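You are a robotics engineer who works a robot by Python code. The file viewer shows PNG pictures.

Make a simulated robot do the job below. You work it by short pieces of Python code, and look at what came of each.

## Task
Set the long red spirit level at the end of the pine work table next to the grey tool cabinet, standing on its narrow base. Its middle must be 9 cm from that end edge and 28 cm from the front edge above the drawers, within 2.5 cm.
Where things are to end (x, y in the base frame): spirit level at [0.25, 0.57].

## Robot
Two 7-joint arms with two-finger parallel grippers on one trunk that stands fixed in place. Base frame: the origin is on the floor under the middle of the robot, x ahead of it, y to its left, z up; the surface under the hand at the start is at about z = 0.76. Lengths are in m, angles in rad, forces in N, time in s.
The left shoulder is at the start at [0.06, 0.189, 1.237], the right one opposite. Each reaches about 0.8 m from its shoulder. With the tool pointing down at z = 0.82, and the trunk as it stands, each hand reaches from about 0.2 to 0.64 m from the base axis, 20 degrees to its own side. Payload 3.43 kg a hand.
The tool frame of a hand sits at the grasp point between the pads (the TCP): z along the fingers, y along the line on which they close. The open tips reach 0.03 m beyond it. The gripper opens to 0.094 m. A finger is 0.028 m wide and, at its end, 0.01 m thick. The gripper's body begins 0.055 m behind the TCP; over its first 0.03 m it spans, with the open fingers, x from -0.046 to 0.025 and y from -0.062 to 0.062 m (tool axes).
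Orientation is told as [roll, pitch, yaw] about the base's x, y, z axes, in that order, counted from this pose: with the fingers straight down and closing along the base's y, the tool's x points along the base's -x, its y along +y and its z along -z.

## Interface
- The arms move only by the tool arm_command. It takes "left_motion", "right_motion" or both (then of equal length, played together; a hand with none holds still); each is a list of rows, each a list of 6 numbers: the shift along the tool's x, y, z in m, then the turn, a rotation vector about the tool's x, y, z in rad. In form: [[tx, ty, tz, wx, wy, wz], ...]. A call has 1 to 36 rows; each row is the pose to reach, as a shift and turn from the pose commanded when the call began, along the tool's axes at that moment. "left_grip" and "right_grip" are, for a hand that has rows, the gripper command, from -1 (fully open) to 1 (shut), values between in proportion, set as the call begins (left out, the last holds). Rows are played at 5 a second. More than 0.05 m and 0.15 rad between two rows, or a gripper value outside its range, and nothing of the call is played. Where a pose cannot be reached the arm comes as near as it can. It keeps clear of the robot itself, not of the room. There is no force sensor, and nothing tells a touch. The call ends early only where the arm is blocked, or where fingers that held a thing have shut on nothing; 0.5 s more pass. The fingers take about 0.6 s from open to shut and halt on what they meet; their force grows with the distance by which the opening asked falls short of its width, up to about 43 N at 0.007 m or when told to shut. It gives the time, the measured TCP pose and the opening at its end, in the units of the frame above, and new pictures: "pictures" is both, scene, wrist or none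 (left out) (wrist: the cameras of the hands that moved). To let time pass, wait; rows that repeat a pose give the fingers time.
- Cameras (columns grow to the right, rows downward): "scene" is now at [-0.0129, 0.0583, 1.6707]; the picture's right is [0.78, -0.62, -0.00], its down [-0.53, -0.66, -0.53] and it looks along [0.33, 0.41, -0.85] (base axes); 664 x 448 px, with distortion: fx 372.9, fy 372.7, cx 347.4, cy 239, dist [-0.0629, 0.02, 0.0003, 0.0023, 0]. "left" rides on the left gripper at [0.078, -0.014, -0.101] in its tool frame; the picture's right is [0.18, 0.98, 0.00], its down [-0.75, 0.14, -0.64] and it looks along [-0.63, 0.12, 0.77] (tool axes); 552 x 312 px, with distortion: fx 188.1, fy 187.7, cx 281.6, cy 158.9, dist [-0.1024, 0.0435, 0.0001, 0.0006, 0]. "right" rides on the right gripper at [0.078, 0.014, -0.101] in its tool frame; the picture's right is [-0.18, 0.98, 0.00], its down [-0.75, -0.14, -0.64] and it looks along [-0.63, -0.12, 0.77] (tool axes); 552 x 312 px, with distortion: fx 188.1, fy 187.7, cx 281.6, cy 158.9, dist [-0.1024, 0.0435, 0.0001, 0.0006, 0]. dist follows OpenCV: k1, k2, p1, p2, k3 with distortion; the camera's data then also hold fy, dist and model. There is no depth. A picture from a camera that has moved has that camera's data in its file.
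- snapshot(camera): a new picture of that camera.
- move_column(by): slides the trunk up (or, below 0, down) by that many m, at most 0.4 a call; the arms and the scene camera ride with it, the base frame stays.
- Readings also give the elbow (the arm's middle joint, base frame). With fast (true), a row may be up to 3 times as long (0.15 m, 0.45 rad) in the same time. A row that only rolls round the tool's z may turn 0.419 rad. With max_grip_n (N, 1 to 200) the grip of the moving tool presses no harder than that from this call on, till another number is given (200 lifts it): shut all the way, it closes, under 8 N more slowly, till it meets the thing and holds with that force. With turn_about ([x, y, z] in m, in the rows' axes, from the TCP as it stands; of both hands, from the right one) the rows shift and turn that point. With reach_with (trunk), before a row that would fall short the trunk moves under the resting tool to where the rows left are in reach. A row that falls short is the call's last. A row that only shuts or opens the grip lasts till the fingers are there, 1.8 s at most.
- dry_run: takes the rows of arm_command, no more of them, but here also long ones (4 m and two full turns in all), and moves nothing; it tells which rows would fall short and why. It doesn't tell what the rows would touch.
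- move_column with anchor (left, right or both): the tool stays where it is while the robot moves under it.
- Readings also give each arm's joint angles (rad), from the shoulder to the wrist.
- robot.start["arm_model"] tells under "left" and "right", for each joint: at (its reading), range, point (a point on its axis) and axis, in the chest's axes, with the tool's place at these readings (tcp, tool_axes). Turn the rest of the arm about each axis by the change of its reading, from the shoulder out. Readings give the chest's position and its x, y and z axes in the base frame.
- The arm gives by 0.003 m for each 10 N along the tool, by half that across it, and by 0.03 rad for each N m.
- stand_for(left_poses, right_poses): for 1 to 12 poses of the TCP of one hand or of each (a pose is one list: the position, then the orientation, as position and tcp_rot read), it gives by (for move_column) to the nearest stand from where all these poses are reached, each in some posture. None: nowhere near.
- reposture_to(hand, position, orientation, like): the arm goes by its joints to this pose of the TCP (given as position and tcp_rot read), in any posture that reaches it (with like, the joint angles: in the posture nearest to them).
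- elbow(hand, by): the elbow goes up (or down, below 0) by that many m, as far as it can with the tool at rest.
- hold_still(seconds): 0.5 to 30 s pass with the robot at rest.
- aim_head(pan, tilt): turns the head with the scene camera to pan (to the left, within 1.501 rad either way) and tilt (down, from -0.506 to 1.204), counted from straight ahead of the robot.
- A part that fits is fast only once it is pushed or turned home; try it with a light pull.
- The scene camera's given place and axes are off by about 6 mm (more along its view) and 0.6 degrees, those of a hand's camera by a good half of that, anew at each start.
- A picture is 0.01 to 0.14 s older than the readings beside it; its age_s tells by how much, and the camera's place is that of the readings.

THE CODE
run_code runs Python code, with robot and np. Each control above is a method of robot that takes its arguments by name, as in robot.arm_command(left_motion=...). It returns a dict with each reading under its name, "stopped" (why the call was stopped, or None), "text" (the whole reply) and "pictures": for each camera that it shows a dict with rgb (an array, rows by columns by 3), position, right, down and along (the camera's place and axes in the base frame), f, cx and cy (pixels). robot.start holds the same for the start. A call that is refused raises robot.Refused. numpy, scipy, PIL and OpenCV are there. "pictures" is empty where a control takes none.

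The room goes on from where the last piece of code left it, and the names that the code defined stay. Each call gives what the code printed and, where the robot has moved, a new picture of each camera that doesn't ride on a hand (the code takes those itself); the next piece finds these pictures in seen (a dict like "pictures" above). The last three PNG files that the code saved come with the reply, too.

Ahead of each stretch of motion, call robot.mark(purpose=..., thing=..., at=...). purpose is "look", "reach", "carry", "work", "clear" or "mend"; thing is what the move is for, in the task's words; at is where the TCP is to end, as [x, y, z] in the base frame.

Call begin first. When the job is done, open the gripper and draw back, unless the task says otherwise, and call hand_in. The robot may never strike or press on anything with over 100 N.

Request:
begin()

```text
The code runs in /workdir/runs/start0.
time_s: 0.0
left_position: [0.3571, 0.4028, 1.0784]
left_tcp_rot: [0.0, 0.001, 0.001]
left_finger_gap: 0.0941
left_joint angles: [0.627, 0.365, 0.309, 1.868, 0.0, 0.6, -0.625]
left_elbow: [0.2064, 0.2955, 1.4895]
right_position: [0.4126, 0.0296, 1.0692]
right_tcp_rot: [-0.001, 0.002, 0.0]
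right_finger_gap: 0.0938
right_joint angles: [-0.552, 0.391, 0.515, 1.508, 0.0, 0.726, 0.552]
right_elbow: [0.2346, -0.0803, 1.4539]
trunk travel left (down, up): [-0.809, 0.181]
chest position: [0.0011, 0.0004, 1.2381]
chest axes: [[1.0, 0.0002, -0.0014], [-0.0002, 1.0, -0.0013], [0.0014, 0.0013, 1.0]]
head pan, tilt: [0.897, 1.014]
at 0 s; pictures: scene
```

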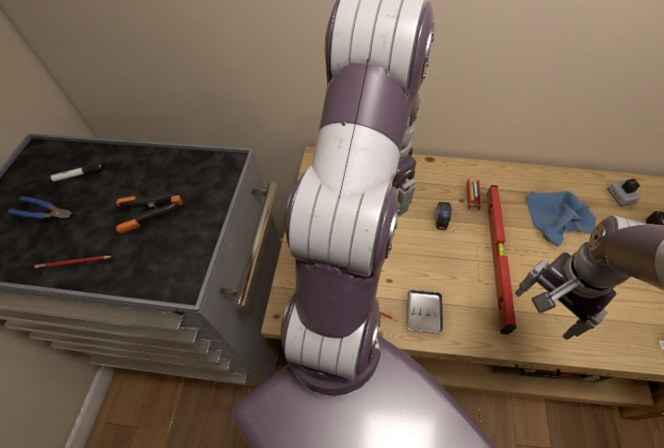

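```python
from PIL import Image
import cv2
print(robot.start.keys())
print(robot.start['text'])
print(robot.start['arm_model'])
P={}
for c in ['scene','left','right']:
    r=robot.snapshot(camera=c)
    P[c]=r['pictures'][c]
    print(c,{k:v for k,v in P[c].items() if k!='rgb'})
    im=Image.fromarray(P[c]['rgb']); im=im.resize((im.width*2,im.height*2),Image.LANCZOS); im.save(f'{c}0.png')
```

```text
dict_keys(['stopped', 'text', 'time_s', 'left_position', 'left_tcp_rot', 'left_finger_gap', 'left_joint angles', 'left_elbow', 'right_position', 'right_tcp_rot', 'right_finger_gap', 'right_joint angles', 'right_elbow', 'trunk travel left (down, up)', 'chest position', 'chest axes', 'head pan, tilt', 'pictures', 'arm_model'])
time_s: 0.0
left_position: [0.3571, 0.4028, 1.0784]
left_tcp_rot: [0.0, 0.001, 0.001]
left_finger_gap: 0.0941
left_joint angles: [0.627, 0.365, 0.309, 1.868, 0.0, 0.6, -0.625]
left_elbow: [0.2064, 0.2955, 1.4895]
right_position: [0.4126, 0.0296, 1.0692]
right_tcp_rot: [-0.001, 0.002, 0.0]
right_finger_gap: 0.0938
right_joint angles: [-0.552, 0.391, 0.515, 1.508, 0.0, 0.726, 0.552]
right_elbow: [0.2346, -0.0803, 1.4539]
trunk travel left (down, up): [-0.809, 0.181]
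chest position: [0.0011, 0.0004, 1.2381]
chest axes: [[1.0, 0.0002, -0.0014], [-0.0002, 1.0, -0.0013], [0.0014, 0.0013, 1.0]]
head pan, tilt: [0.897, 1.014]
{'left': {'at': [0.62588, 0.3653, 0.30927, 1.8668, -0.00017, 0.59952, -0.62553], 'range': [[-2.25147, 2.25147], [-0.31416, 2.70526], [-0.45379, 1.65806], [0.03491, 2.56563], [-2.86234, 2.86234], [-2.00713, 0.95993], [-3.00197, 3.00197]], 'point': [[0.0584, 0.1874, -0.0993], [0.0583, 0.1873, 0.0007], [0.104, 0.2203, 0.1491], [0.2062, 0.2941, 0.2517], [0.2691, 0.3396, 0.2], [0.3535, 0.4006, 0.0484], [0.3536, 0.4008, -0.0216]], 'axis': [[-0.0014, -0.0013, 1.0], [-0.5858, 0.8105, 0.0002], [-0.5858, 0.8105, 0.0002], [-0.5858, 0.8105, 0.0002], [-0.4589, -0.3319, 0.8242], [-0.5857, 0.8105, 0.0003], [-0.0018, -0.0016, 1.0]], 'slides': [False, False, False, False, False, False, False], 'tcp': [0.3539, 0.401, -0.1566], 'tool_axes': [[-1.0, -0.0002, -0.0018], [-0.0002, 1.0, 0.0016], [0.0018, 0.0016, -1.0]]}, 'right': {'at': [-0.55135, 0.3906, 0.51522, 1.50866, 0.0, 0.72658, 0.551], 'range': [[-2.25147, 2.25147], [-0.31416, 2.70526], [-0.45379, 1.65806], [0.03491, 2.56563], [-2.86234, 2.86234], [-2.00713, 0.95993], [-3.00197, 3.00197]], 'point': [[0.0584, -0.1903, -0.0998], [0.0583, -0.1904, 0.0002], [0.1096, -0.1589, 0.1472], [0.2341, -0.0823, 0.2181], [0.3053, -0.0386, 0.1766], [0.4096, 0.0256, 0.0394], [0.4097, 0.0257, -0.0306]], 'axis': [[0.0014, 0.0013, -1.0], [-0.5238, 0.8518, 0.0003], [-0.5238, 0.8518, 0.0003], [-0.5238, 0.8518, 0.0003], [0.5673, 0.3491, -0.7459], [-0.5238, 0.8518, 0.0003], [0.0019, 0.0015, -1.0]], 'slides': [False, False, False, False, False, False, False], 'tcp': [0.41, 0.0259, -0.1656], 'tool_axes': [[-1.0, -0.0003, -0.0019], [-0.0004, 1.0, 0.0015], [0.0019, 0.0015, -1.0]]}}
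scene {'position': array([-0.0129,  0.0583,  1.6707]), 'right': array([ 7.821e-01, -6.232e-01, -3.000e-04]), 'down': array([-0.5299, -0.6647, -0.5267]), 'along': array([ 0.328 ,  0.4121, -0.8501]), 'f': 372.9, 'cx': 347.4, 'cy': 239.0, 'fy': 372.7, 'dist': array([-0.0629,  0.02  ,  0.0003,  0.0023,  0.    ]), 'model': 'radial', 'age_s': 0.095}
left {'position': array([0.2797, 0.3899, 1.1776]), 'right': array([-0.1847,  0.9828, -0.0014]), 'down': array([0.7533, 0.1425, 0.6421]), 'along': array([ 0.6313,  0.1176, -0.7666]), 'f': 188.1, 'cx': 281.6, 'cy': 158.9, 'fy': 187.7, 'dist': array([-1.024e-01,  4.350e-02,  1.000e-04,  6.000e-04,  0.000e+00]), 'model': 'radial', 'age_s': 0.091}
right {'position': array([0.3338, 0.044 , 1.1718]), 'right': array([ 1.839e-01,  9.829e-01, -7.000e-04]), 'down': array([ 0.7545, -0.1406,  0.641 ]), 'along': array([ 0.6301, -0.1185, -0.7675]), 'f': 188.1, 'cx': 281.6, 'cy': 158.9, 'fy': 187.7, 'dist': array([-1.024e-01,  4.350e-02,  1.000e-04,  6.000e-04,  0.000e+00]), 'model': 'radial', 'age_s': 0.075}
at 0 s; pictures: scene0.png, left0.png, right0.png
```

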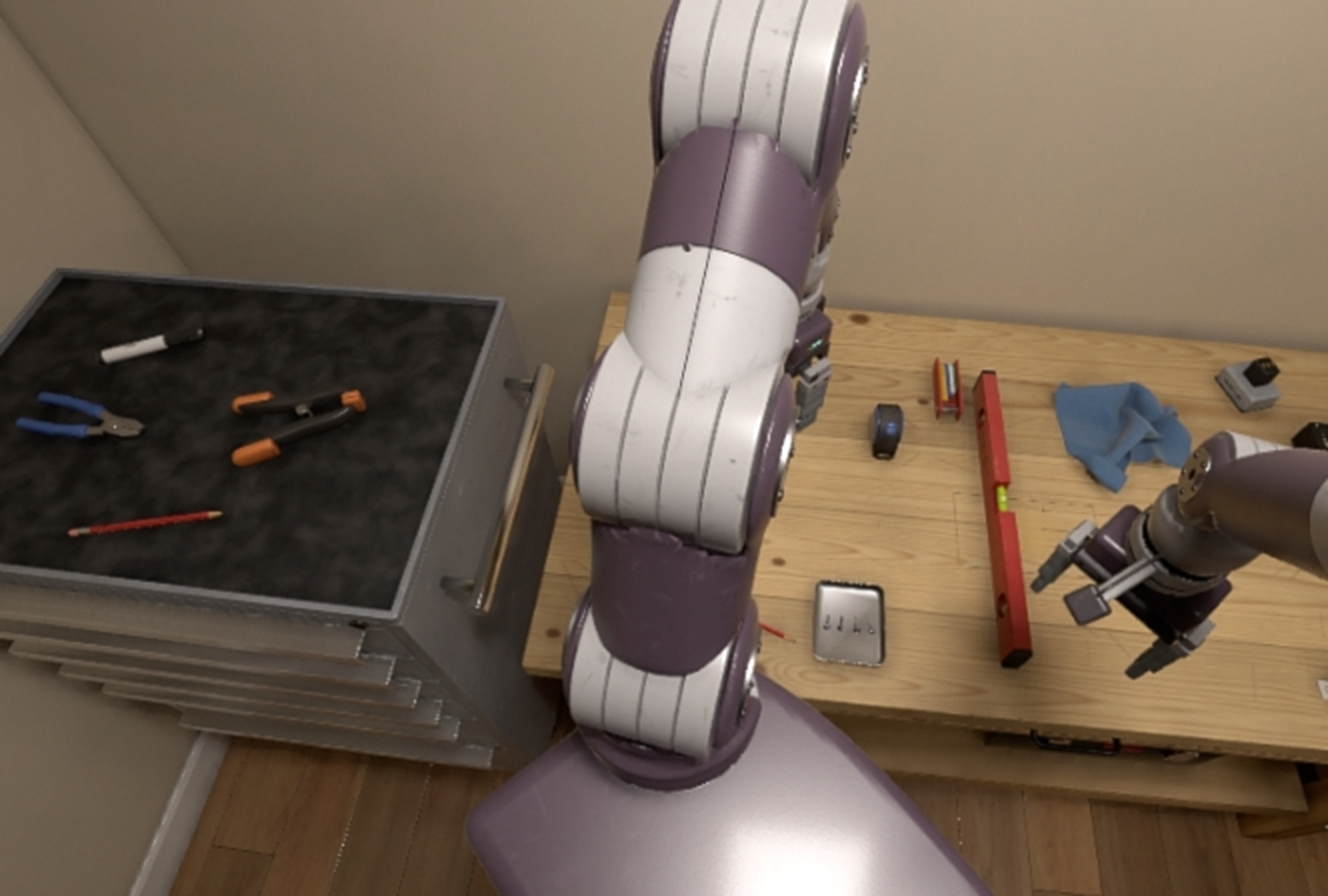

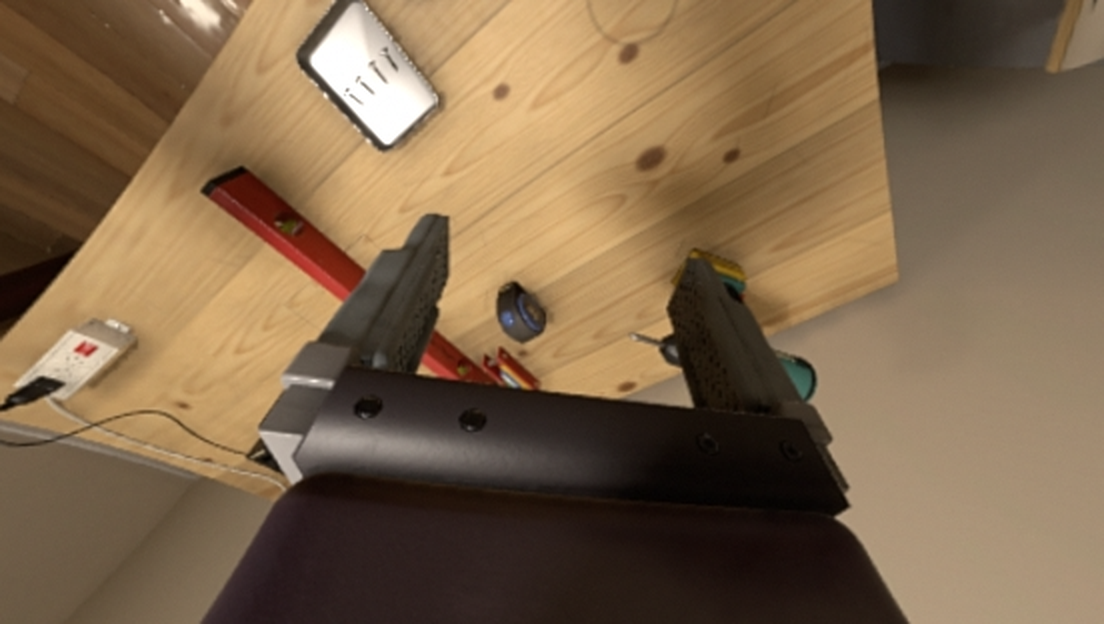

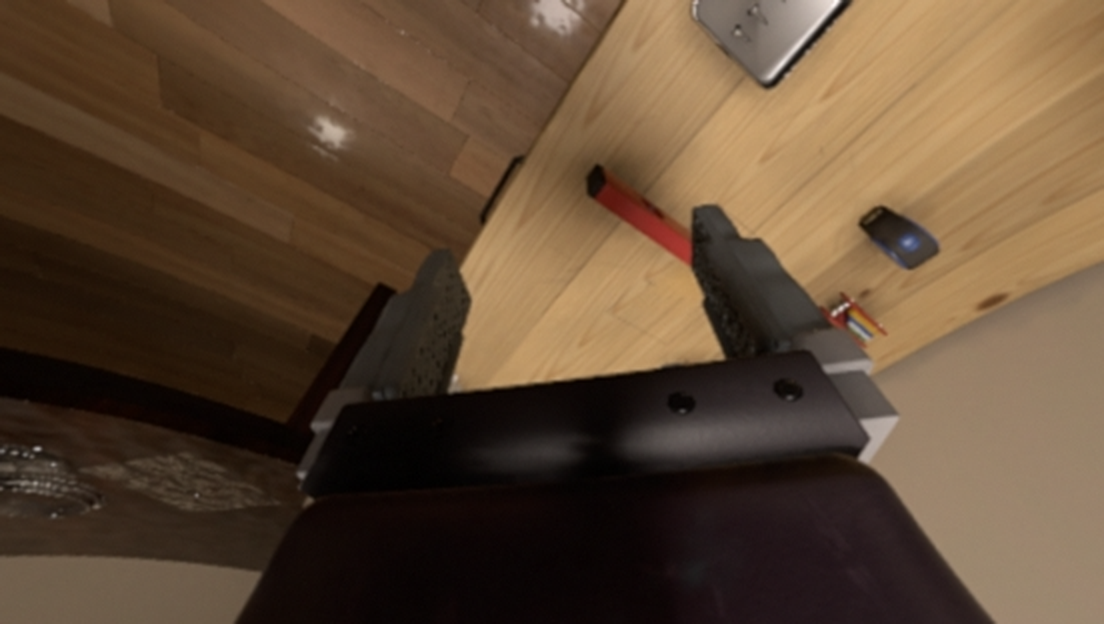

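```python
def Kmat(p): return np.array([[p['f'],0,p['cx']],[0,p.get('fy',p['f']),p['cy']],[0,0,1.]])
def Rm(p): return np.array([p['right'],p['down'],p['along']])
def ray(p,u,v):
    q=cv2.undistortPointsIter(np.array([[[u,v]]],float),Kmat(p),np.array(p['dist']),None,None,(3,100,1e-9))[0,0]
    d=Rm(p).T@np.array([q[0],q[1],1]); return d/np.linalg.norm(d)
def hit(p,u,v,z):
    d=ray(p,u,v); o=np.array(p['position']); return o+d*(z-o[2])/d[2]
def proj(p,X):
    X=np.atleast_2d(np.array(X,float)); c=(X-p['position'])@Rm(p).T
    x=c[:,0]/c[:,2]; y=c[:,1]/c[:,2]; k1,k2,p1,p2,k3=p['dist']; r2=x*x+y*y
    s=1+k1*r2+k2*r2**2+k3*r2**3
    xd=x*s+2*p1*x*y+p2*(r2+2*x*x); yd=y*s+p1*(r2+2*y*y)+2*p2*x*y
    uv=np.stack([p['f']*xd+p['cx'],p['fy']*yd+p['cy']],1); uv[c[:,2]<0.01]=-1000
    return uv
def tri(obs):
    A=np.zeros((3,3)); b=np.zeros(3)
    for p,u,v in obs:
        d=ray(p,u,v); M=np.eye(3)-np.outer(d,d); A+=M; b+=M@p['position']
    X=np.linalg.solve(A,b); return X,[np.round(proj(p,X)[0]-[u,v],1) for p,u,v in obs]
def ortho(p,z,name,xr=(-0.2,0.9),yr=(-0.2,1.0),s=900):
    W=int((yr[1]-yr[0])*s); H=int((xr[1]-xr[0])*s)
    yy,xx=np.meshgrid(yr[1]-np.arange(W)/s, xr[1]-np.arange(H)/s)
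    uv=proj(p,np.stack([xx.ravel(),yy.ravel(),np.full(xx.size,z)],1)).astype(np.float32)
    im=cv2.remap(p['rgb'],uv[:,0].reshape(H,W),uv[:,1].reshape(H,W),cv2.INTER_CUBIC)
    for x in np.arange(np.ceil(xr[0]*10)/10,xr[1],0.1):
        for y in np.arange(np.ceil(yr[0]*10)/10,yr[1],0.1):
            cv2.drawMarker(im,(int((yr[1]-y)*s),int((xr[1]-x)*s)),(0,255,255),0,6)
        cv2.putText(im,f'{x:.1f}',(2,int((xr[1]-x)*s)),0,0.45,(0,255,255))
    for y in np.arange(np.ceil(yr[0]*10)/10,yr[1],0.1): cv2.putText(im,f'{y:.1f}',(int((yr[1]-y)*s)-10,12),0,0.45,(0,255,255))
    cv2.circle(im,(int((yr[1]-.57)*s),int((xr[1]-.25)*s)),int(.025*s),(255,0,255),1)
    Image.fromarray(im).save(name); return im
def crop(p,box,k,name):
    im=Image.fromarray(p['rgb']).crop(box); im=im.resize((im.width*k,im.height*k),Image.BICUBIC); im.save(name)
ortho(P['scene'],0.76,'o_s.png'); ortho(P['left'],0.76,'o_l.png'); ortho(P['right'],0.76,'o_r.png');
```

```text
at 0 s; pictures: o_s.png, o_l.png, o_r.png
```

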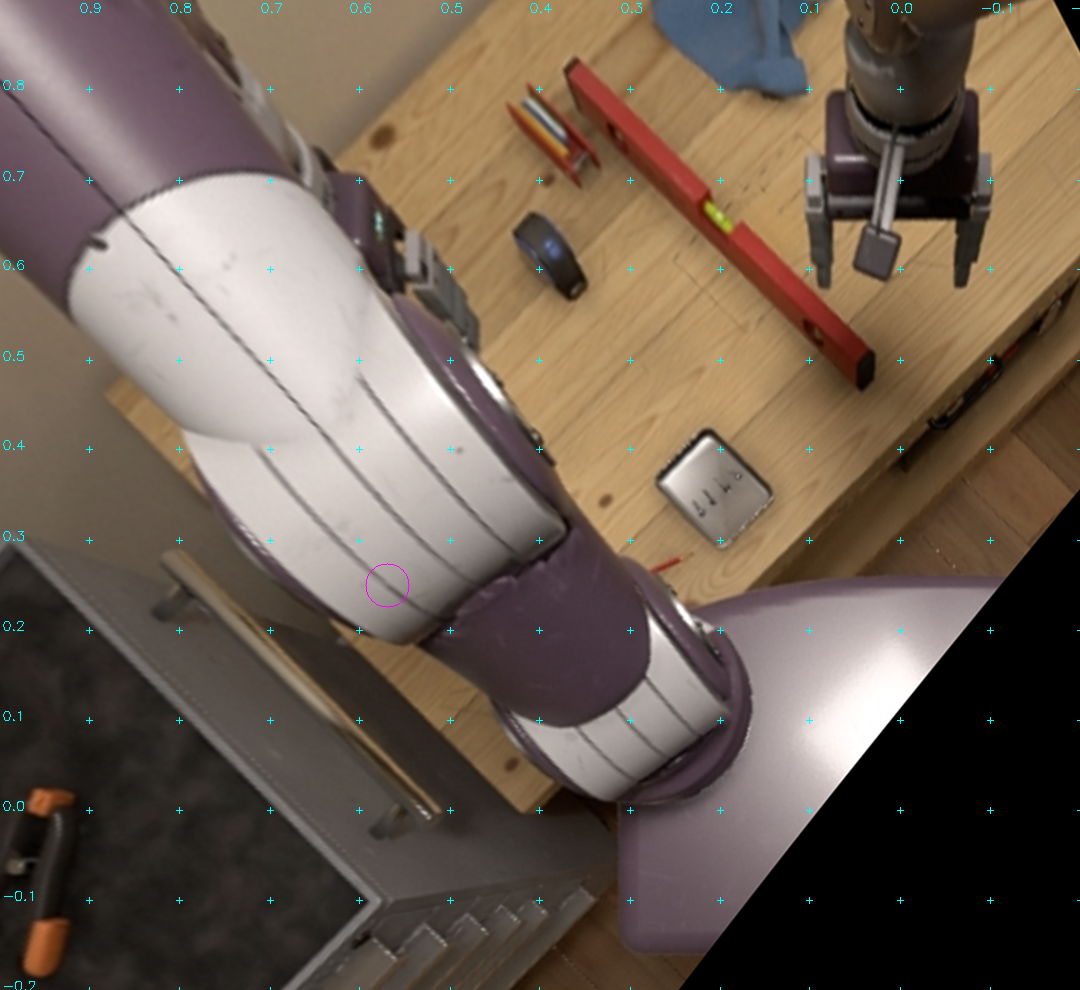

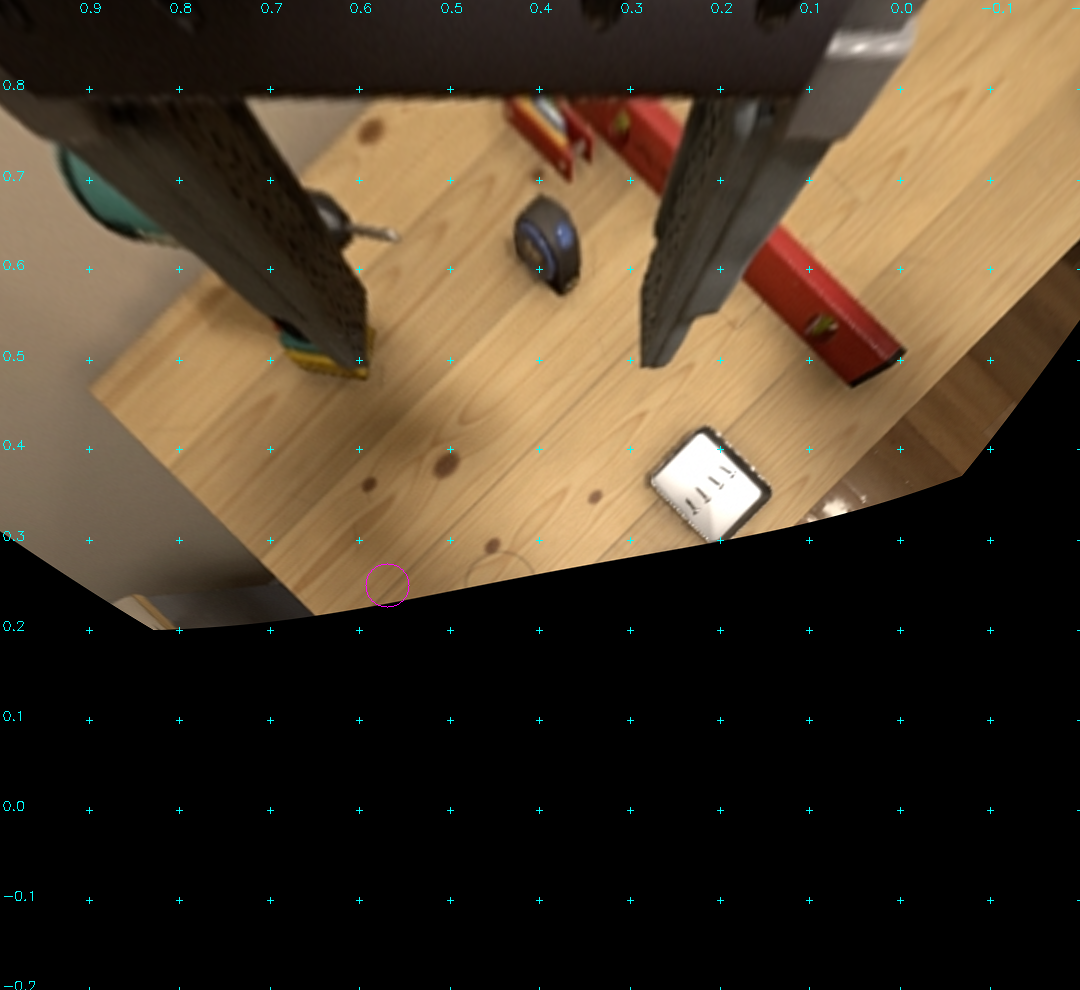

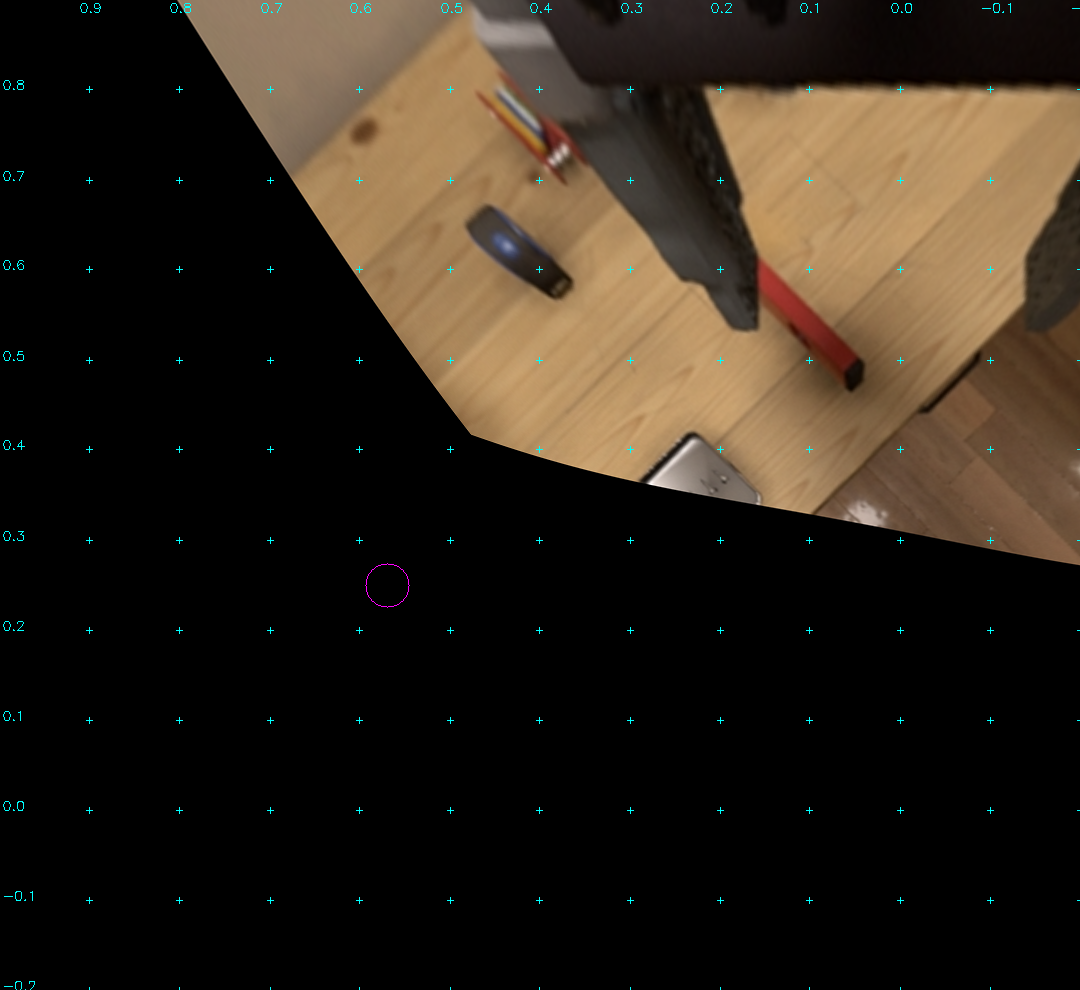

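```python
crop(P['scene'],(450,175,550,345),7,'c_s.png')
crop(P['left'],(90,70,290,210),6,'c_l.png')
crop(P['right'],(280,70,370,150),10,'c_r.png')
```

```text
at 0 s; pictures: c_s.png, c_l.png, c_r.png
```

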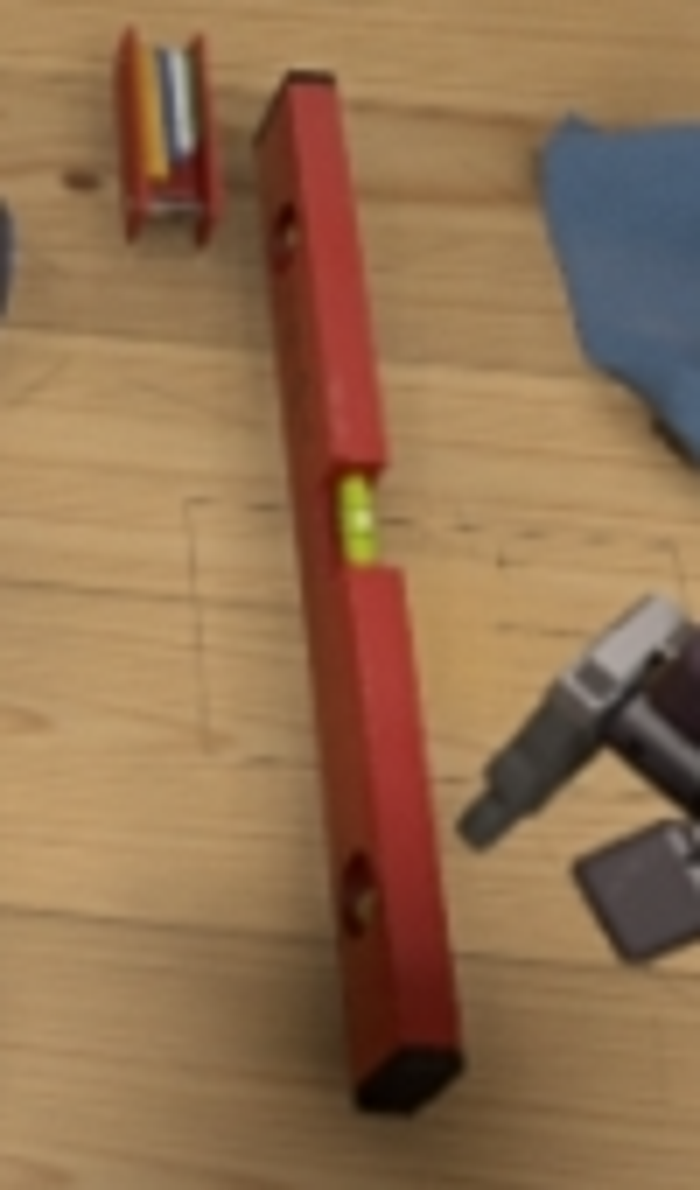

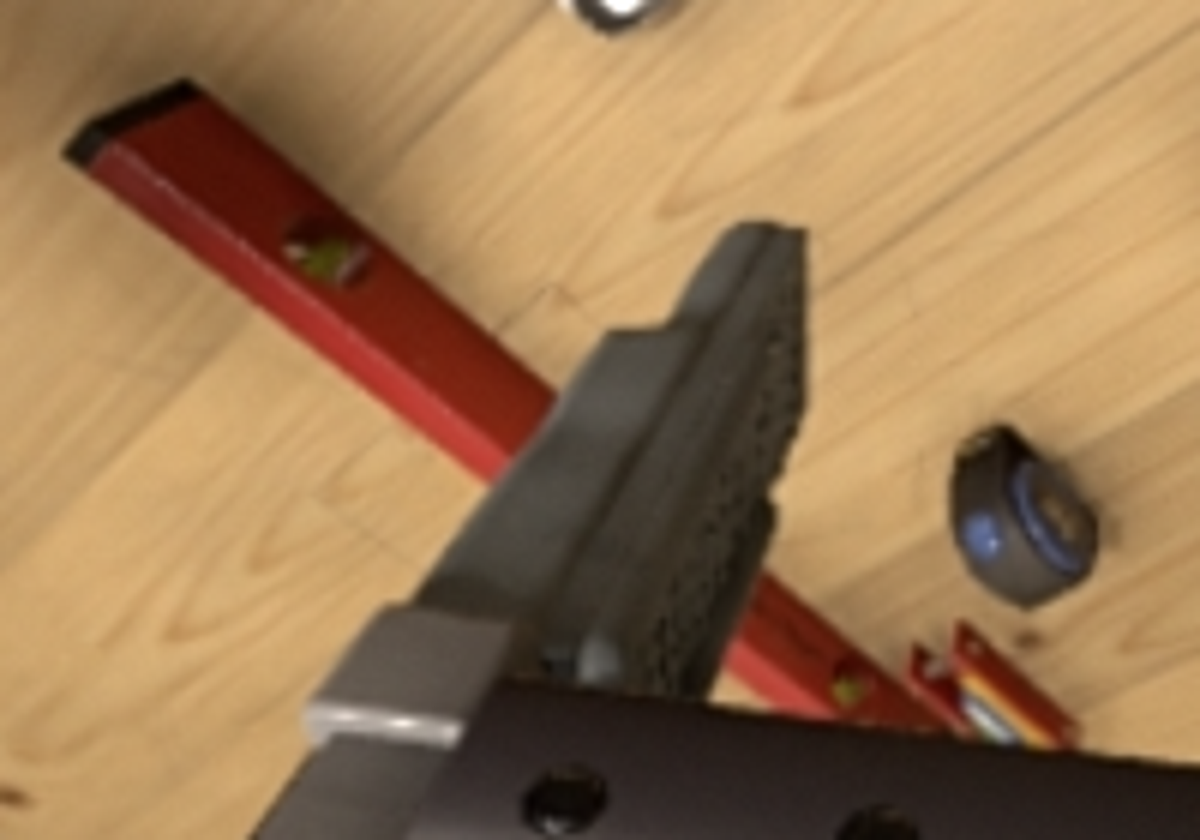

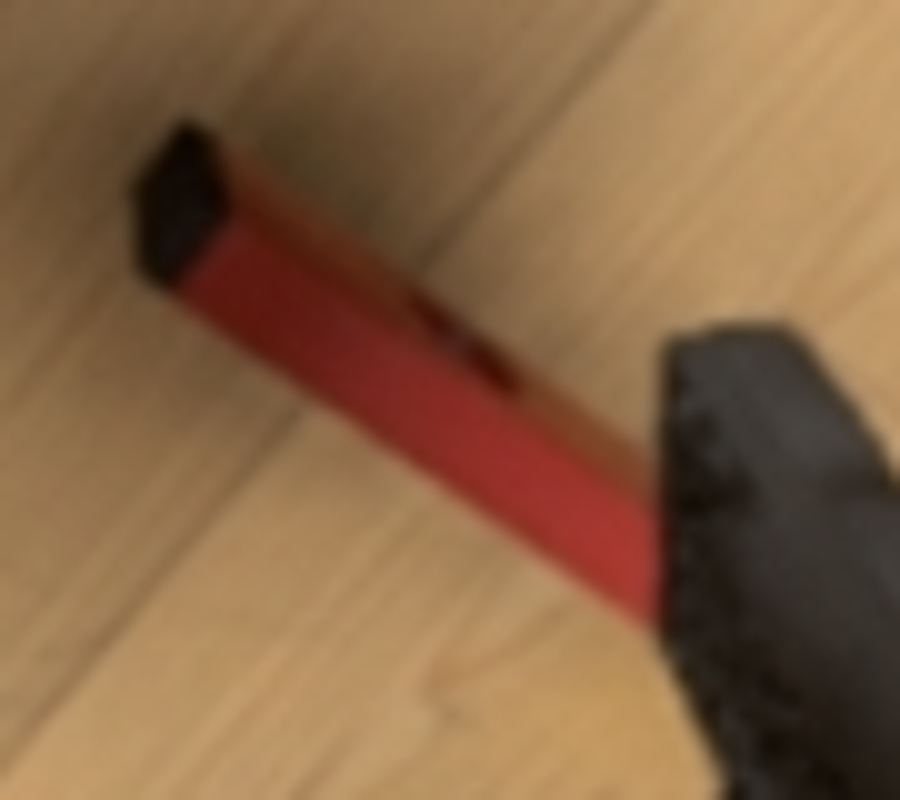

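```python
S,L,Rr=P['scene'],P['left'],P['right']
def cs(u,v): return (S,450+(u+.5)/7-.5,175+(v+.5)/7-.5)
def cl(u,v): return (L,90+(u+.5)/6-.5,70+(v+.5)/6-.5)
def cr(u,v): return (Rr,280+(u+.5)/10-.5,70+(v+.5)/10-.5)
def h2(p,u,v): return (p,(u+.5)/2-.5,(v+.5)/2-.5)
np.set_printoptions(precision=4,suppress=True)
print('near bottom left',tri([cs(356,1108),cl(187,78),cr(187,117)]))
print('near top right',tri([cs(465,1068),cl(62,153),cr(145,275)]))
print('knot1',tri([h2(S,778,562),h2(L,501,91)]))
print('knot2',tri([h2(S,859,319),h2(L,627,386),h2(Rr,992,301)]))
print('knot3',tri([cs(80,180),cl(1028,640)]))
print('far corner',tri([h2(S,611,292),h2(L,898,280)]))
for z in (0.81,0.815,0.82):
    pts=[hit(*cs(*q),z) for q in [(287,70),(334,72),(405,1066),(465,1068),(331,465),(386,467),(350,566),(402,569)]]
    print(z,np.array(pts)); a=(pts[0]+pts[1])/2; b=(pts[2]+pts[3])/2
    print('mid',(a+b)/2,'len',np.linalg.norm(a-b),'ang',np.degrees(np.arctan2(*(a-b)[[1,0]])))
for z in (0.76,):
    print([hit(*cs(*q),z) for q in [(254,145),(356,1108),(412,1113)]])
    print('table',[hit(*h2(S,*q),z) for q in [(611,292),(523,667),(820,699),(1326,750)]])
    print('table L',[hit(*h2(L,*q),z) for q in [(898,280),(872,2),(252,2),(2,345)]])
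print('handle end',tri([h2(S,546,368),h2(L,1054,70)]))
```

```text
near bottom left (array([0.4684, 0.0501, 0.7554]), [array([-1.9, -2. ]), array([-0.6, -1.3]), array([-2.4,  1.7])])
near top right (array([0.4826, 0.036 , 0.8044]), [array([-2.2, -1.9]), array([-0.5, -1. ]), array([-2.7,  1.7])])
knot1 (array([0.3527, 0.3355, 0.7331]), [array([-0.3,  0.1]), array([-0.2,  0.4])])
knot2 (array([0.7386, 0.5765, 0.772 ]), [array([-1.4, -1.8]), array([-1.8, -0.3]), array([-1. , -0.5])])
knot3 (array([0.721 , 0.4018, 0.7397]), [array([ 0.3, -1.3]), array([-0.4, -1.2])])
far corner (array([0.447 , 0.8558, 0.7942]), [array([ 0.7, -1.2]), array([ 0.1, -1.8])])
0.81 [[0.7765 0.3579 0.81  ]
 [0.7918 0.3445 0.81  ]
 [0.4642 0.0435 0.81  ]
 [0.4797 0.0299 0.81  ]
 [0.6337 0.2167 0.81  ]
 [0.65   0.2026 0.81  ]
 [0.6038 0.1828 0.81  ]
 [0.6185 0.1694 0.81  ]]
mid [0.6281 0.1939 0.81  ] len 0.443189885729861 ang 45.21494101192249
0.815 [[0.7719 0.3562 0.815 ]
 [0.7871 0.3429 0.815 ]
 [0.4614 0.0436 0.815 ]
 [0.4769 0.03   0.815 ]
 [0.6299 0.2158 0.815 ]
 [0.6461 0.2017 0.815 ]
 [0.6002 0.1821 0.815 ]
 [0.6148 0.1688 0.815 ]]
mid [0.6243 0.1932 0.815 ] len 0.440615295944048 ang 45.214941011922484
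0.82 [[0.7673 0.3544 0.82  ]
 [0.7825 0.3412 0.82  ]
 [0.4586 0.0436 0.82  ]
 [0.474  0.0302 0.82  ]
 [0.6261 0.2149 0.82  ]
 [0.6423 0.2009 0.82  ]
 [0.5967 0.1814 0.82  ]
 [0.6111 0.1681 0.82  ]]
mid [0.6206 0.1924 0.82  ] len 0.43804070615823487 ang 45.214941011922484
[array([0.7765, 0.3562, 0.76  ]), array([0.4657, 0.0438, 0.76  ]), array([0.48  , 0.0298, 0.76  ])]
table [array([0.4596, 0.8836, 0.76  ]), array([-0.0032,  0.4173,  0.76  ]), array([0.2599, 0.1574, 0.76  ]), array([ 0.6923, -0.2754,  0.76  ])]
table L [array([0.4673, 0.9018, 0.76  ]), array([0.2176, 0.652 , 0.76  ]), array([0.3177, 0.1177, 0.76  ]), array([ 0.8398, -0.3973,  0.76  ])]
handle end (array([0.2482, 0.7229, 0.8704]), [array([-0.1, -1.3]), array([-2.4, -1.7])])
at 0 s; pictures: none, as the robot has not moved
```

```python
from scipy.spatial.transform import Rotation as Rot, Slerp
R0=np.diag([-1.,1,-1])
def Rtool(rpy): return Rot.from_euler('xyz',rpy).as_matrix()@R0
def rows_from(p0,rpy0,poses):
    Ra=Rtool(rpy0); out=[]
    for p,rpy in poses:
        out.append([*map(float,Ra.T@(np.array(p)-p0)),*map(float,Rot.from_matrix(Ra.T@Rtool(rpy)).as_rotvec())])
    return out
yaw=np.radians(45.2)
ps=[[0.632,0.2,0.795,0,0,yaw],[0.632,0.2,0.9,0,0,yaw],[0.42,0.40,1.05,0,0,yaw],[0.25,0.57,1.05,0,0,yaw],[0.25,0.57,0.795,0,0,yaw]]
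print(robot.stand_for(left_poses=ps)['text'])
ps[0]=[0.65,0.2,0.785,0,0,yaw]
print(robot.stand_for(left_poses=ps)['text'])
p0=np.array(robot.start['left_position']); r0=robot.start['left_tcp_rot']
print(robot.dry_run(left_motion=rows_from(p0,r0,[([0.632,0.2,0.9],[0,0,yaw]),([0.632,0.2,0.85],[0,0,yaw]),([0.632,0.2,0.795],[0,0,yaw])]))['text'])
```

```text
by: None
by: None
left hand would fall short: row 1, 2, 3 (row 1: joint 6 at its end (1 is at the shoulder); short by 0.009 m and 0.017 rad; no clear posture reaches the last pose from here; it does with the tool turned by [0.0, -0.524, 0.0] rad about the base axes; with reach_with the robot looks for a place from which the rows are in reach)
at 0 s; pictures: scene
```

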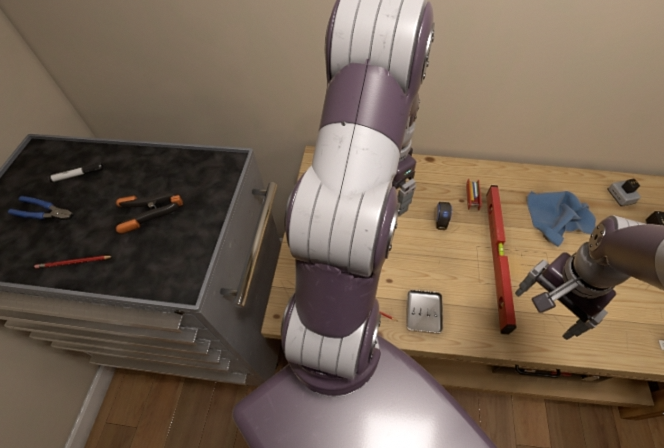

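```python
for lean in (10,15,20,25,30,35):
    a=-np.radians(lean); rpy=[0,a,yaw]
    print('== lean',lean,Rtool(rpy)[:,2])
    print('grasp+place',robot.stand_for(left_poses=[[0.635,0.2,0.795,*rpy],[0.635,0.2,0.88,*rpy],[0.25,0.57,0.795,*rpy]])['text'],
      '| with high',robot.stand_for(left_poses=[[0.635,0.2,0.795,*rpy],[0.635,0.2,0.88,*rpy],[0.42,0.40,1.05,*rpy],[0.25,0.57,1.05,*rpy],[0.25,0.57,0.795,*rpy]])['text'])
    print(robot.dry_run(left_motion=rows_from(p0,r0,[([0.61,0.18,0.9],rpy),([0.632,0.2,0.85],rpy),([0.632,0.2,0.795],rpy)]))['text'])
```

```text
== lean 10 [ 0.1224  0.1232 -0.9848]
grasp+place by: None | with high by: None
every row is in reach
== lean 15 [ 0.1824  0.1837 -0.9659]
grasp+place by: -0.2 | with high by: -0.2
every row is in reach
== lean 20 [ 0.241   0.2427 -0.9397]
grasp+place by: -0.2 | with high by: -0.2
every row is in reach
== lean 25 [ 0.2978  0.2999 -0.9063]
grasp+place by: -0.2 | with high by: -0.2
every row is in reach
== lean 30 [ 0.3523  0.3548 -0.866 ]
grasp+place by: -0.2 | with high by: -0.2
every row is in reach
== lean 35 [ 0.4042  0.407  -0.8192]
grasp+place by: -0.2 | with high by: -0.2
every row is in reach
at 0 s; pictures: scene
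```

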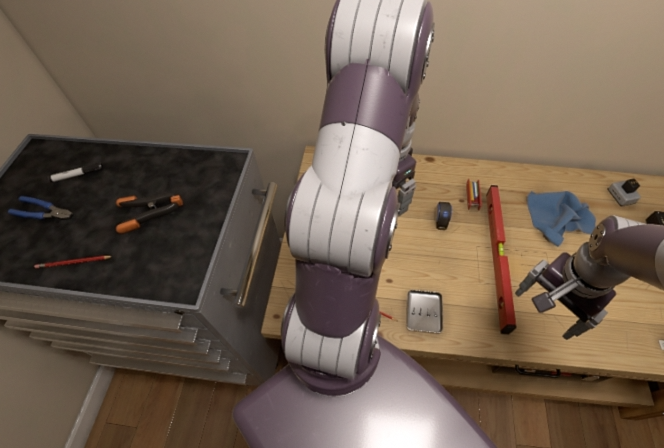

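```python
from scipy.optimize import least_squares
AM=robot.start['arm_model']; chest=np.array(robot.start['chest position'])
def fk(q,h='left'):
    m=AM[h]; R=np.eye(3); t=np.zeros(3); pts=[]
    for i in range(7):
        p=np.array(m['point'][i]); a=np.array(m['axis'][i]); pts.append(R@p+t+chest)
        Ri=Rot.from_rotvec(a*(q[i]-m['at'][i])).as_matrix()
        t=t+R@(p-Ri@p); R=R@Ri
    return R@np.array(m['tcp'])+t+chest, R@np.array(m['tool_axes']).T, np.array(pts)
def ik(p,rpy,q0,h='left'):
    rg=np.array(AM[h]['range'])
    def f(q):
        t,R,_=fk(q,h); return np.r_[(t-p)*100,Rot.from_matrix(R.T@Rtool(rpy)).as_rotvec()*20,(q-q0)*0.05]
    s=least_squares(f,q0,bounds=(rg[:,0],rg[:,1])); return s.x,np.linalg.norm(s.fun[:3])/100
for lean in (12,15,20):
    rpy=[0,-np.radians(lean),yaw]; print('==',lean)
    way=[[0.61,0.18,0.9],[0.632,0.2,0.795],[0.632,0.2,0.88],[0.42,0.40,1.05],[0.25,0.57,1.05],[0.25,0.57,0.795]]
    q=np.array(AM['left']['at'])
    for w in way:
        q,e=ik(np.array(w),rpy,q); print(w,q.round(2),round(e,4),fk(q)[2][5].round(3),robot.stand_for(left_poses=[[*w,*rpy]])['text'])
    print(robot.dry_run(left_motion=rows_from(p0,r0,[(w,rpy) for w in way]))['text'])
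```

```text
== 12
[0.61, 0.18, 0.9] [-0.07  1.26  0.16  0.98 -0.27  0.62  1.07] 0.0 [0.58 0.15 1.1 ] by: -0.1
[0.632, 0.2, 0.795] [-0.03  1.99 -0.21  0.35 -0.2   0.88  0.94] 0.0005 [0.601 0.17  0.996] by: -0.2
[0.632, 0.2, 0.88] [-0.03  1.51 -0.09  0.9  -0.24  0.69  1.  ] 0.0 [0.602 0.17  1.08 ] by: -0.1
[0.42, 0.4, 1.05] [ 0.5   0.62  0.05  1.97 -0.2   0.3   0.47] 0.0 [0.39 0.37 1.25] by: 0.0
[0.25, 0.57, 1.05] [ 1.14  0.61  0.1   1.91  0.22  0.34 -0.55] 0.0 [0.22  0.54  1.251] by: 0.0
[0.25, 0.57, 0.795] [ 1.14  1.44 -0.09  1.67 -0.75 -0.1   0.4 ] 0.0 [0.22  0.54  0.995] by: 0.0
every row is in reach
== 15
[0.61, 0.18, 0.9] [-0.09  1.22  0.22  0.98 -0.37  0.58  1.17] 0.0 [0.573 0.142 1.098] by: -0.1
[0.632, 0.2, 0.795] [-0.05  1.82 -0.06  0.49 -0.29  0.74  1.04] 0.0 [0.595 0.162 0.993] by: -0.2
[0.632, 0.2, 0.88] [-0.05  1.42  0.06  0.86 -0.32  0.64  1.08] 0.0 [0.595 0.162 1.078] by: -0.1
[0.42, 0.4, 1.05] [ 0.5   0.53  0.19  1.94 -0.32  0.24  0.59] 0.0 [0.383 0.362 1.248] by: 0.0
[0.25, 0.57, 1.05] [ 1.15  0.45  0.38  1.78  0.31  0.3  -0.65] 0.0 [0.213 0.532 1.248] by: 0.0
[0.25, 0.57, 0.795] [ 1.15  1.33  0.14  1.57 -0.56 -0.17  0.21] 0.0 [0.213 0.532 0.993] by: 0.0
every row is in reach
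== 20
[0.61, 0.18, 0.9] [-0.11  1.14  0.38  0.93 -0.55  0.54  1.36] 0.0 [0.56  0.13  1.093] by: -0.1
[0.632, 0.2, 0.795] [-0.07  1.7   0.09  0.54 -0.45  0.63  1.21] 0.0 [0.582 0.15  0.988] by: -0.2
[0.632, 0.2, 0.88] [-0.07  1.33  0.22  0.84 -0.49  0.58  1.25] 0.0 [0.582 0.15  1.073] by: -0.1
[0.42, 0.4, 1.05] [ 0.48  0.41  0.4   1.88 -0.71  0.16  0.99] 0.0 [0.371 0.35  1.243] by: 0.0
[0.25, 0.57, 1.05] [ 1.17  0.65 -0.03  2.09 -2.25 -0.16  1.9 ] 0.0 [0.2   0.52  1.243] by: 0.0
[0.25, 0.57, 0.795] [ 1.17  0.85  1.29  0.64 -1.82 -0.13  1.46] 0.0 [0.2   0.52  0.988] by: 0.0
every row is in reach
at 0 s; pictures: scene
```

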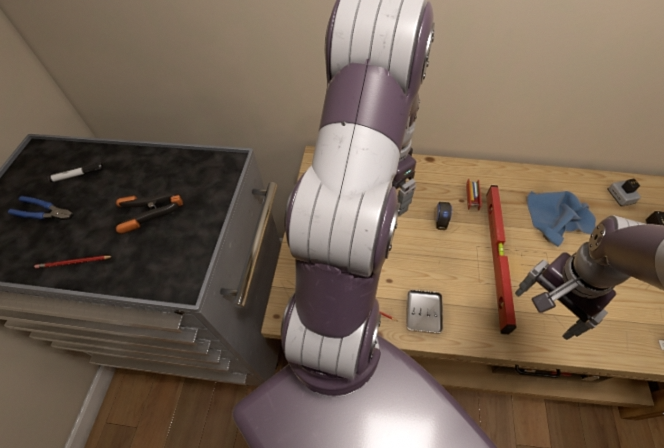

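```python
from scipy.interpolate import CubicSpline
RPY=[0,-np.radians(15),yaw]
def path(way,rpya,rpyb,n):
    way=np.array(way,float); d=np.r_[0,np.cumsum(np.linalg.norm(np.diff(way,axis=0),axis=1))]
    sp=CubicSpline(d/d[-1],way,bc_type='natural'); tt=np.linspace(0,1,400); pp=sp(tt)
    al=np.r_[0,np.cumsum(np.linalg.norm(np.diff(pp,axis=0),axis=1))]; al/=al[-1]
    sl=Slerp([0,1],Rot.from_euler('xyz',[rpya,rpyb])); out=[]
    for i in range(1,n+1):
        t=i/n; s=t*t*(3-2*t)
        out.append((sp(np.interp(s,al,tt)),sl(s).as_euler('xyz')))
    return out
pre=np.array([0.630,0.198,0.89])
poses=path([p0,[0.53,0.275,1.0],pre],r0,RPY,14)
rows=rows_from(p0,r0,poses)
d=robot.dry_run(left_motion=rows)['text']; print(d)
if 'every row' in d:
    robot.mark(purpose='reach',thing='long red spirit level',at=[0.63,0.198,0.797])
    r=robot.arm_command(left_motion=rows,left_grip=-1,pictures='both'); print(r['text'])
    P1=r['pictures']; r1=r
    crop(P1['left'],(0,0,552,312),2,'l1.png'); crop(P1['scene'],(200,80,560,400),4,'s1.png')
```

```text
every row is in reach
time_s: 3.9
left_position: [0.6296, 0.1968, 0.8895]
left_tcp_rot: [-0.004, -0.263, 0.79]
left_finger_gap: 0.0941
left_joint angles: [-0.056, 1.314, 0.173, 0.869, -0.333, 0.632, 1.1]
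left_elbow: [0.3752, 0.1714, 1.2574]
right_position: [0.4124, 0.0292, 1.0695]
right_tcp_rot: [-0.001, 0.002, 0.0]
right_finger_gap: 0.0938
right_joint angles: [-0.553, 0.387, 0.515, 1.511, -0.002, 0.728, 0.555]
right_elbow: [0.2351, -0.0788, 1.4549]
left joints allow a turn about the tool's z of: [4.014, -1.92]
trunk travel left (down, up): [-0.809, 0.181]
chest position: [0.0021, -0.0001, 1.2375]
chest axes: [[1.0, 0.0, -0.0022], [0.0, 1.0, -0.0005], [0.0022, 0.0005, 1.0]]
head pan, tilt: [0.897, 1.014]
at 4 s; pictures: scene, l1.png, s1.png
```

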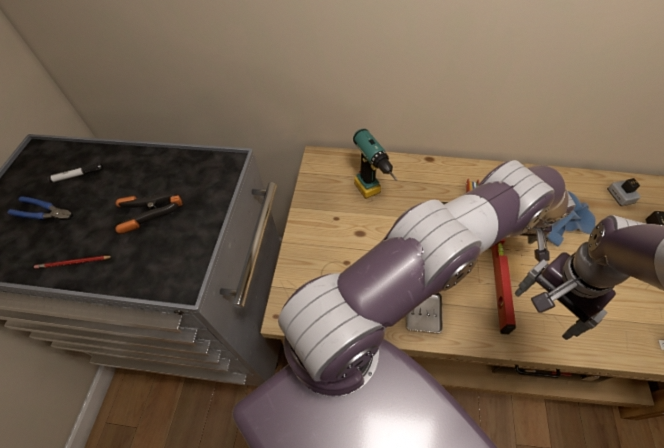

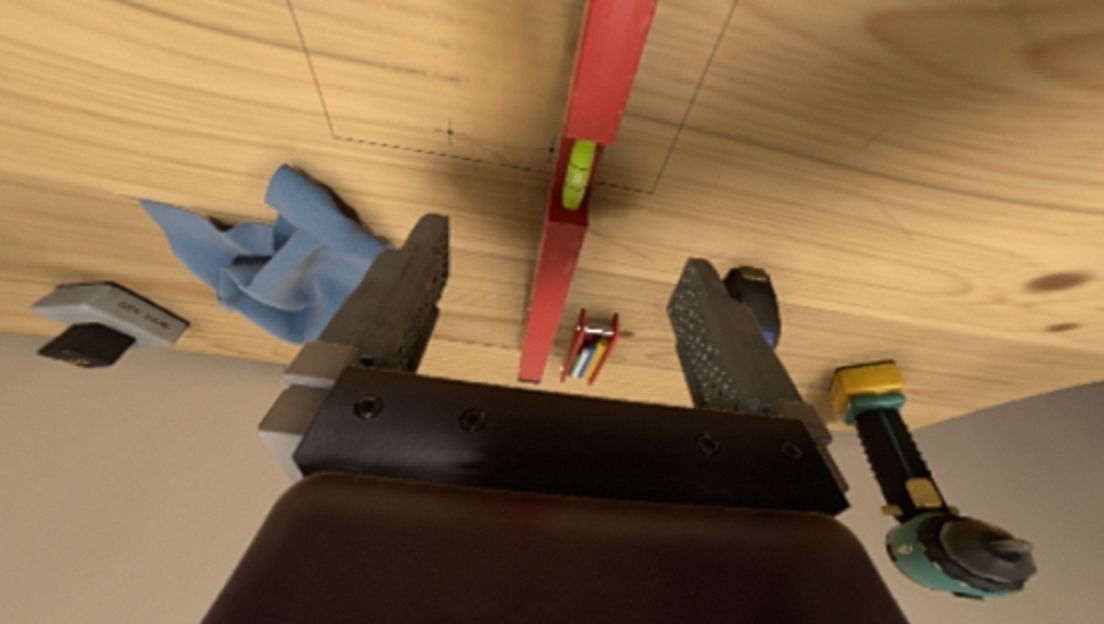

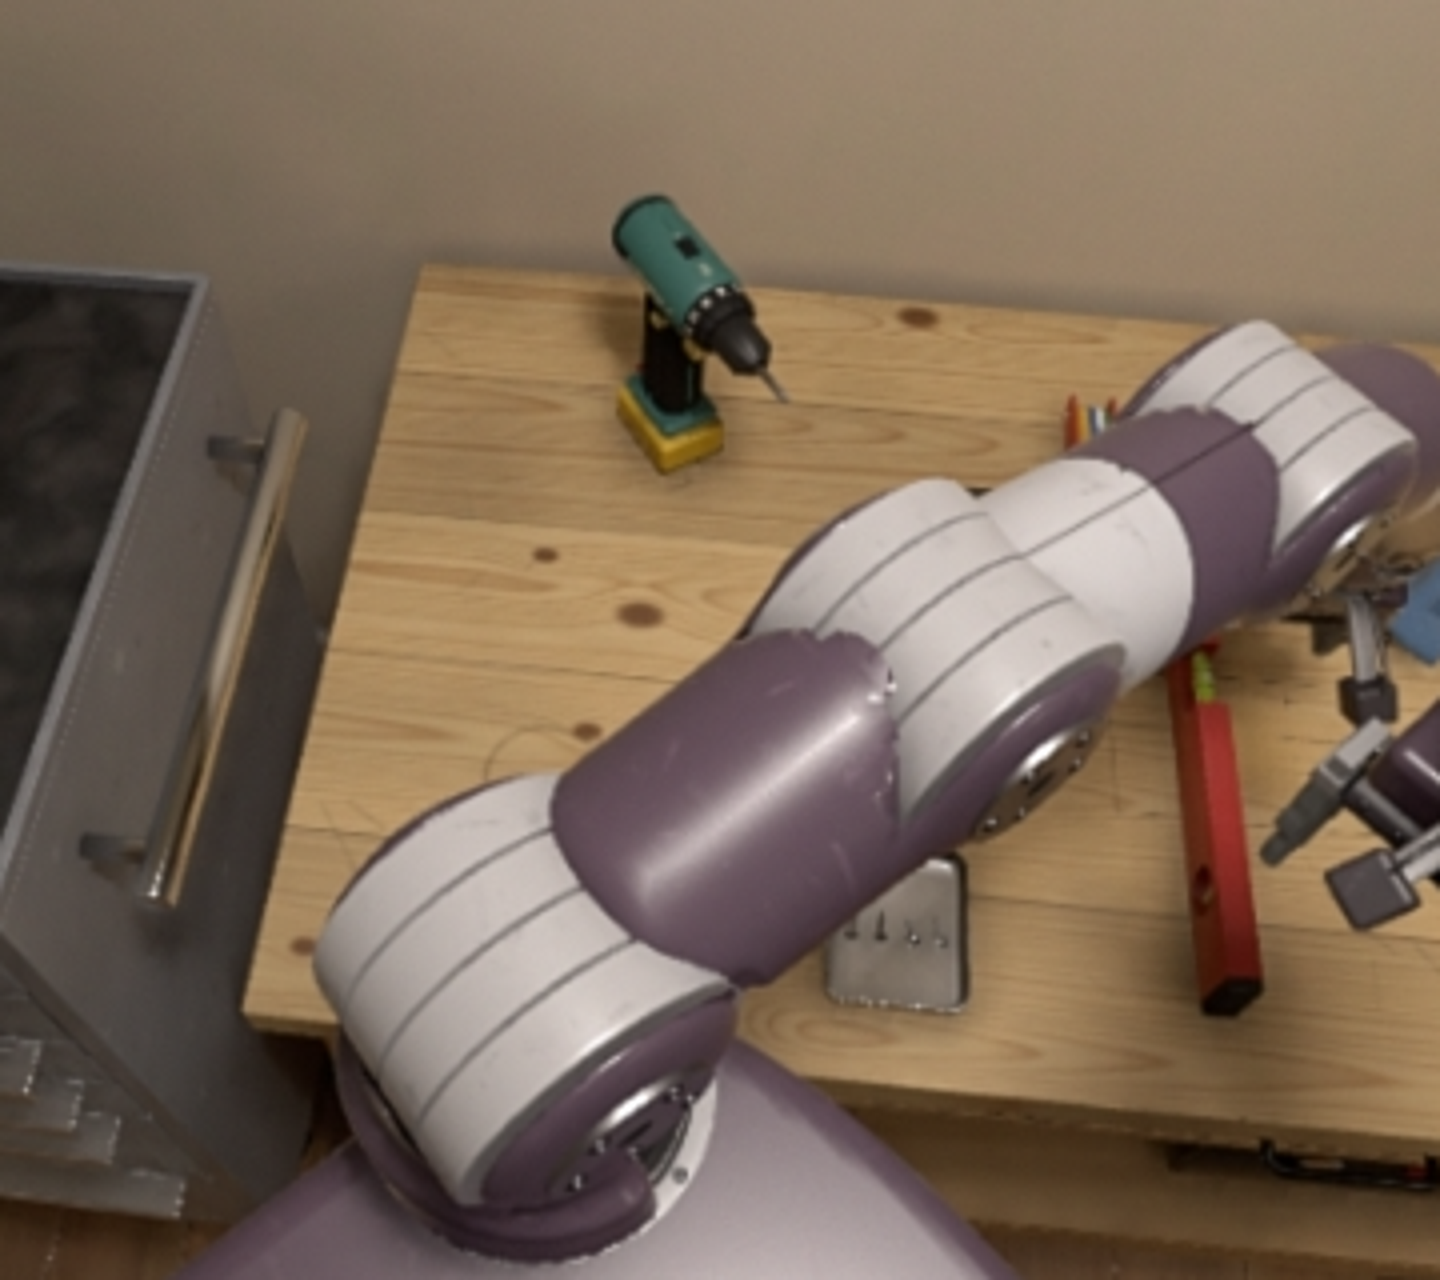

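```python
S1,L1=P1['scene'],P1['left']
crop(L1,(230,0,370,210),6,'c1.png'); crop(L1,(390,120,552,312),6,'c2.png'); crop(L,(230,0,460,220),5,'c3.png')
```

```text
at 4 s; pictures: c1.png, c2.png, c3.png
```

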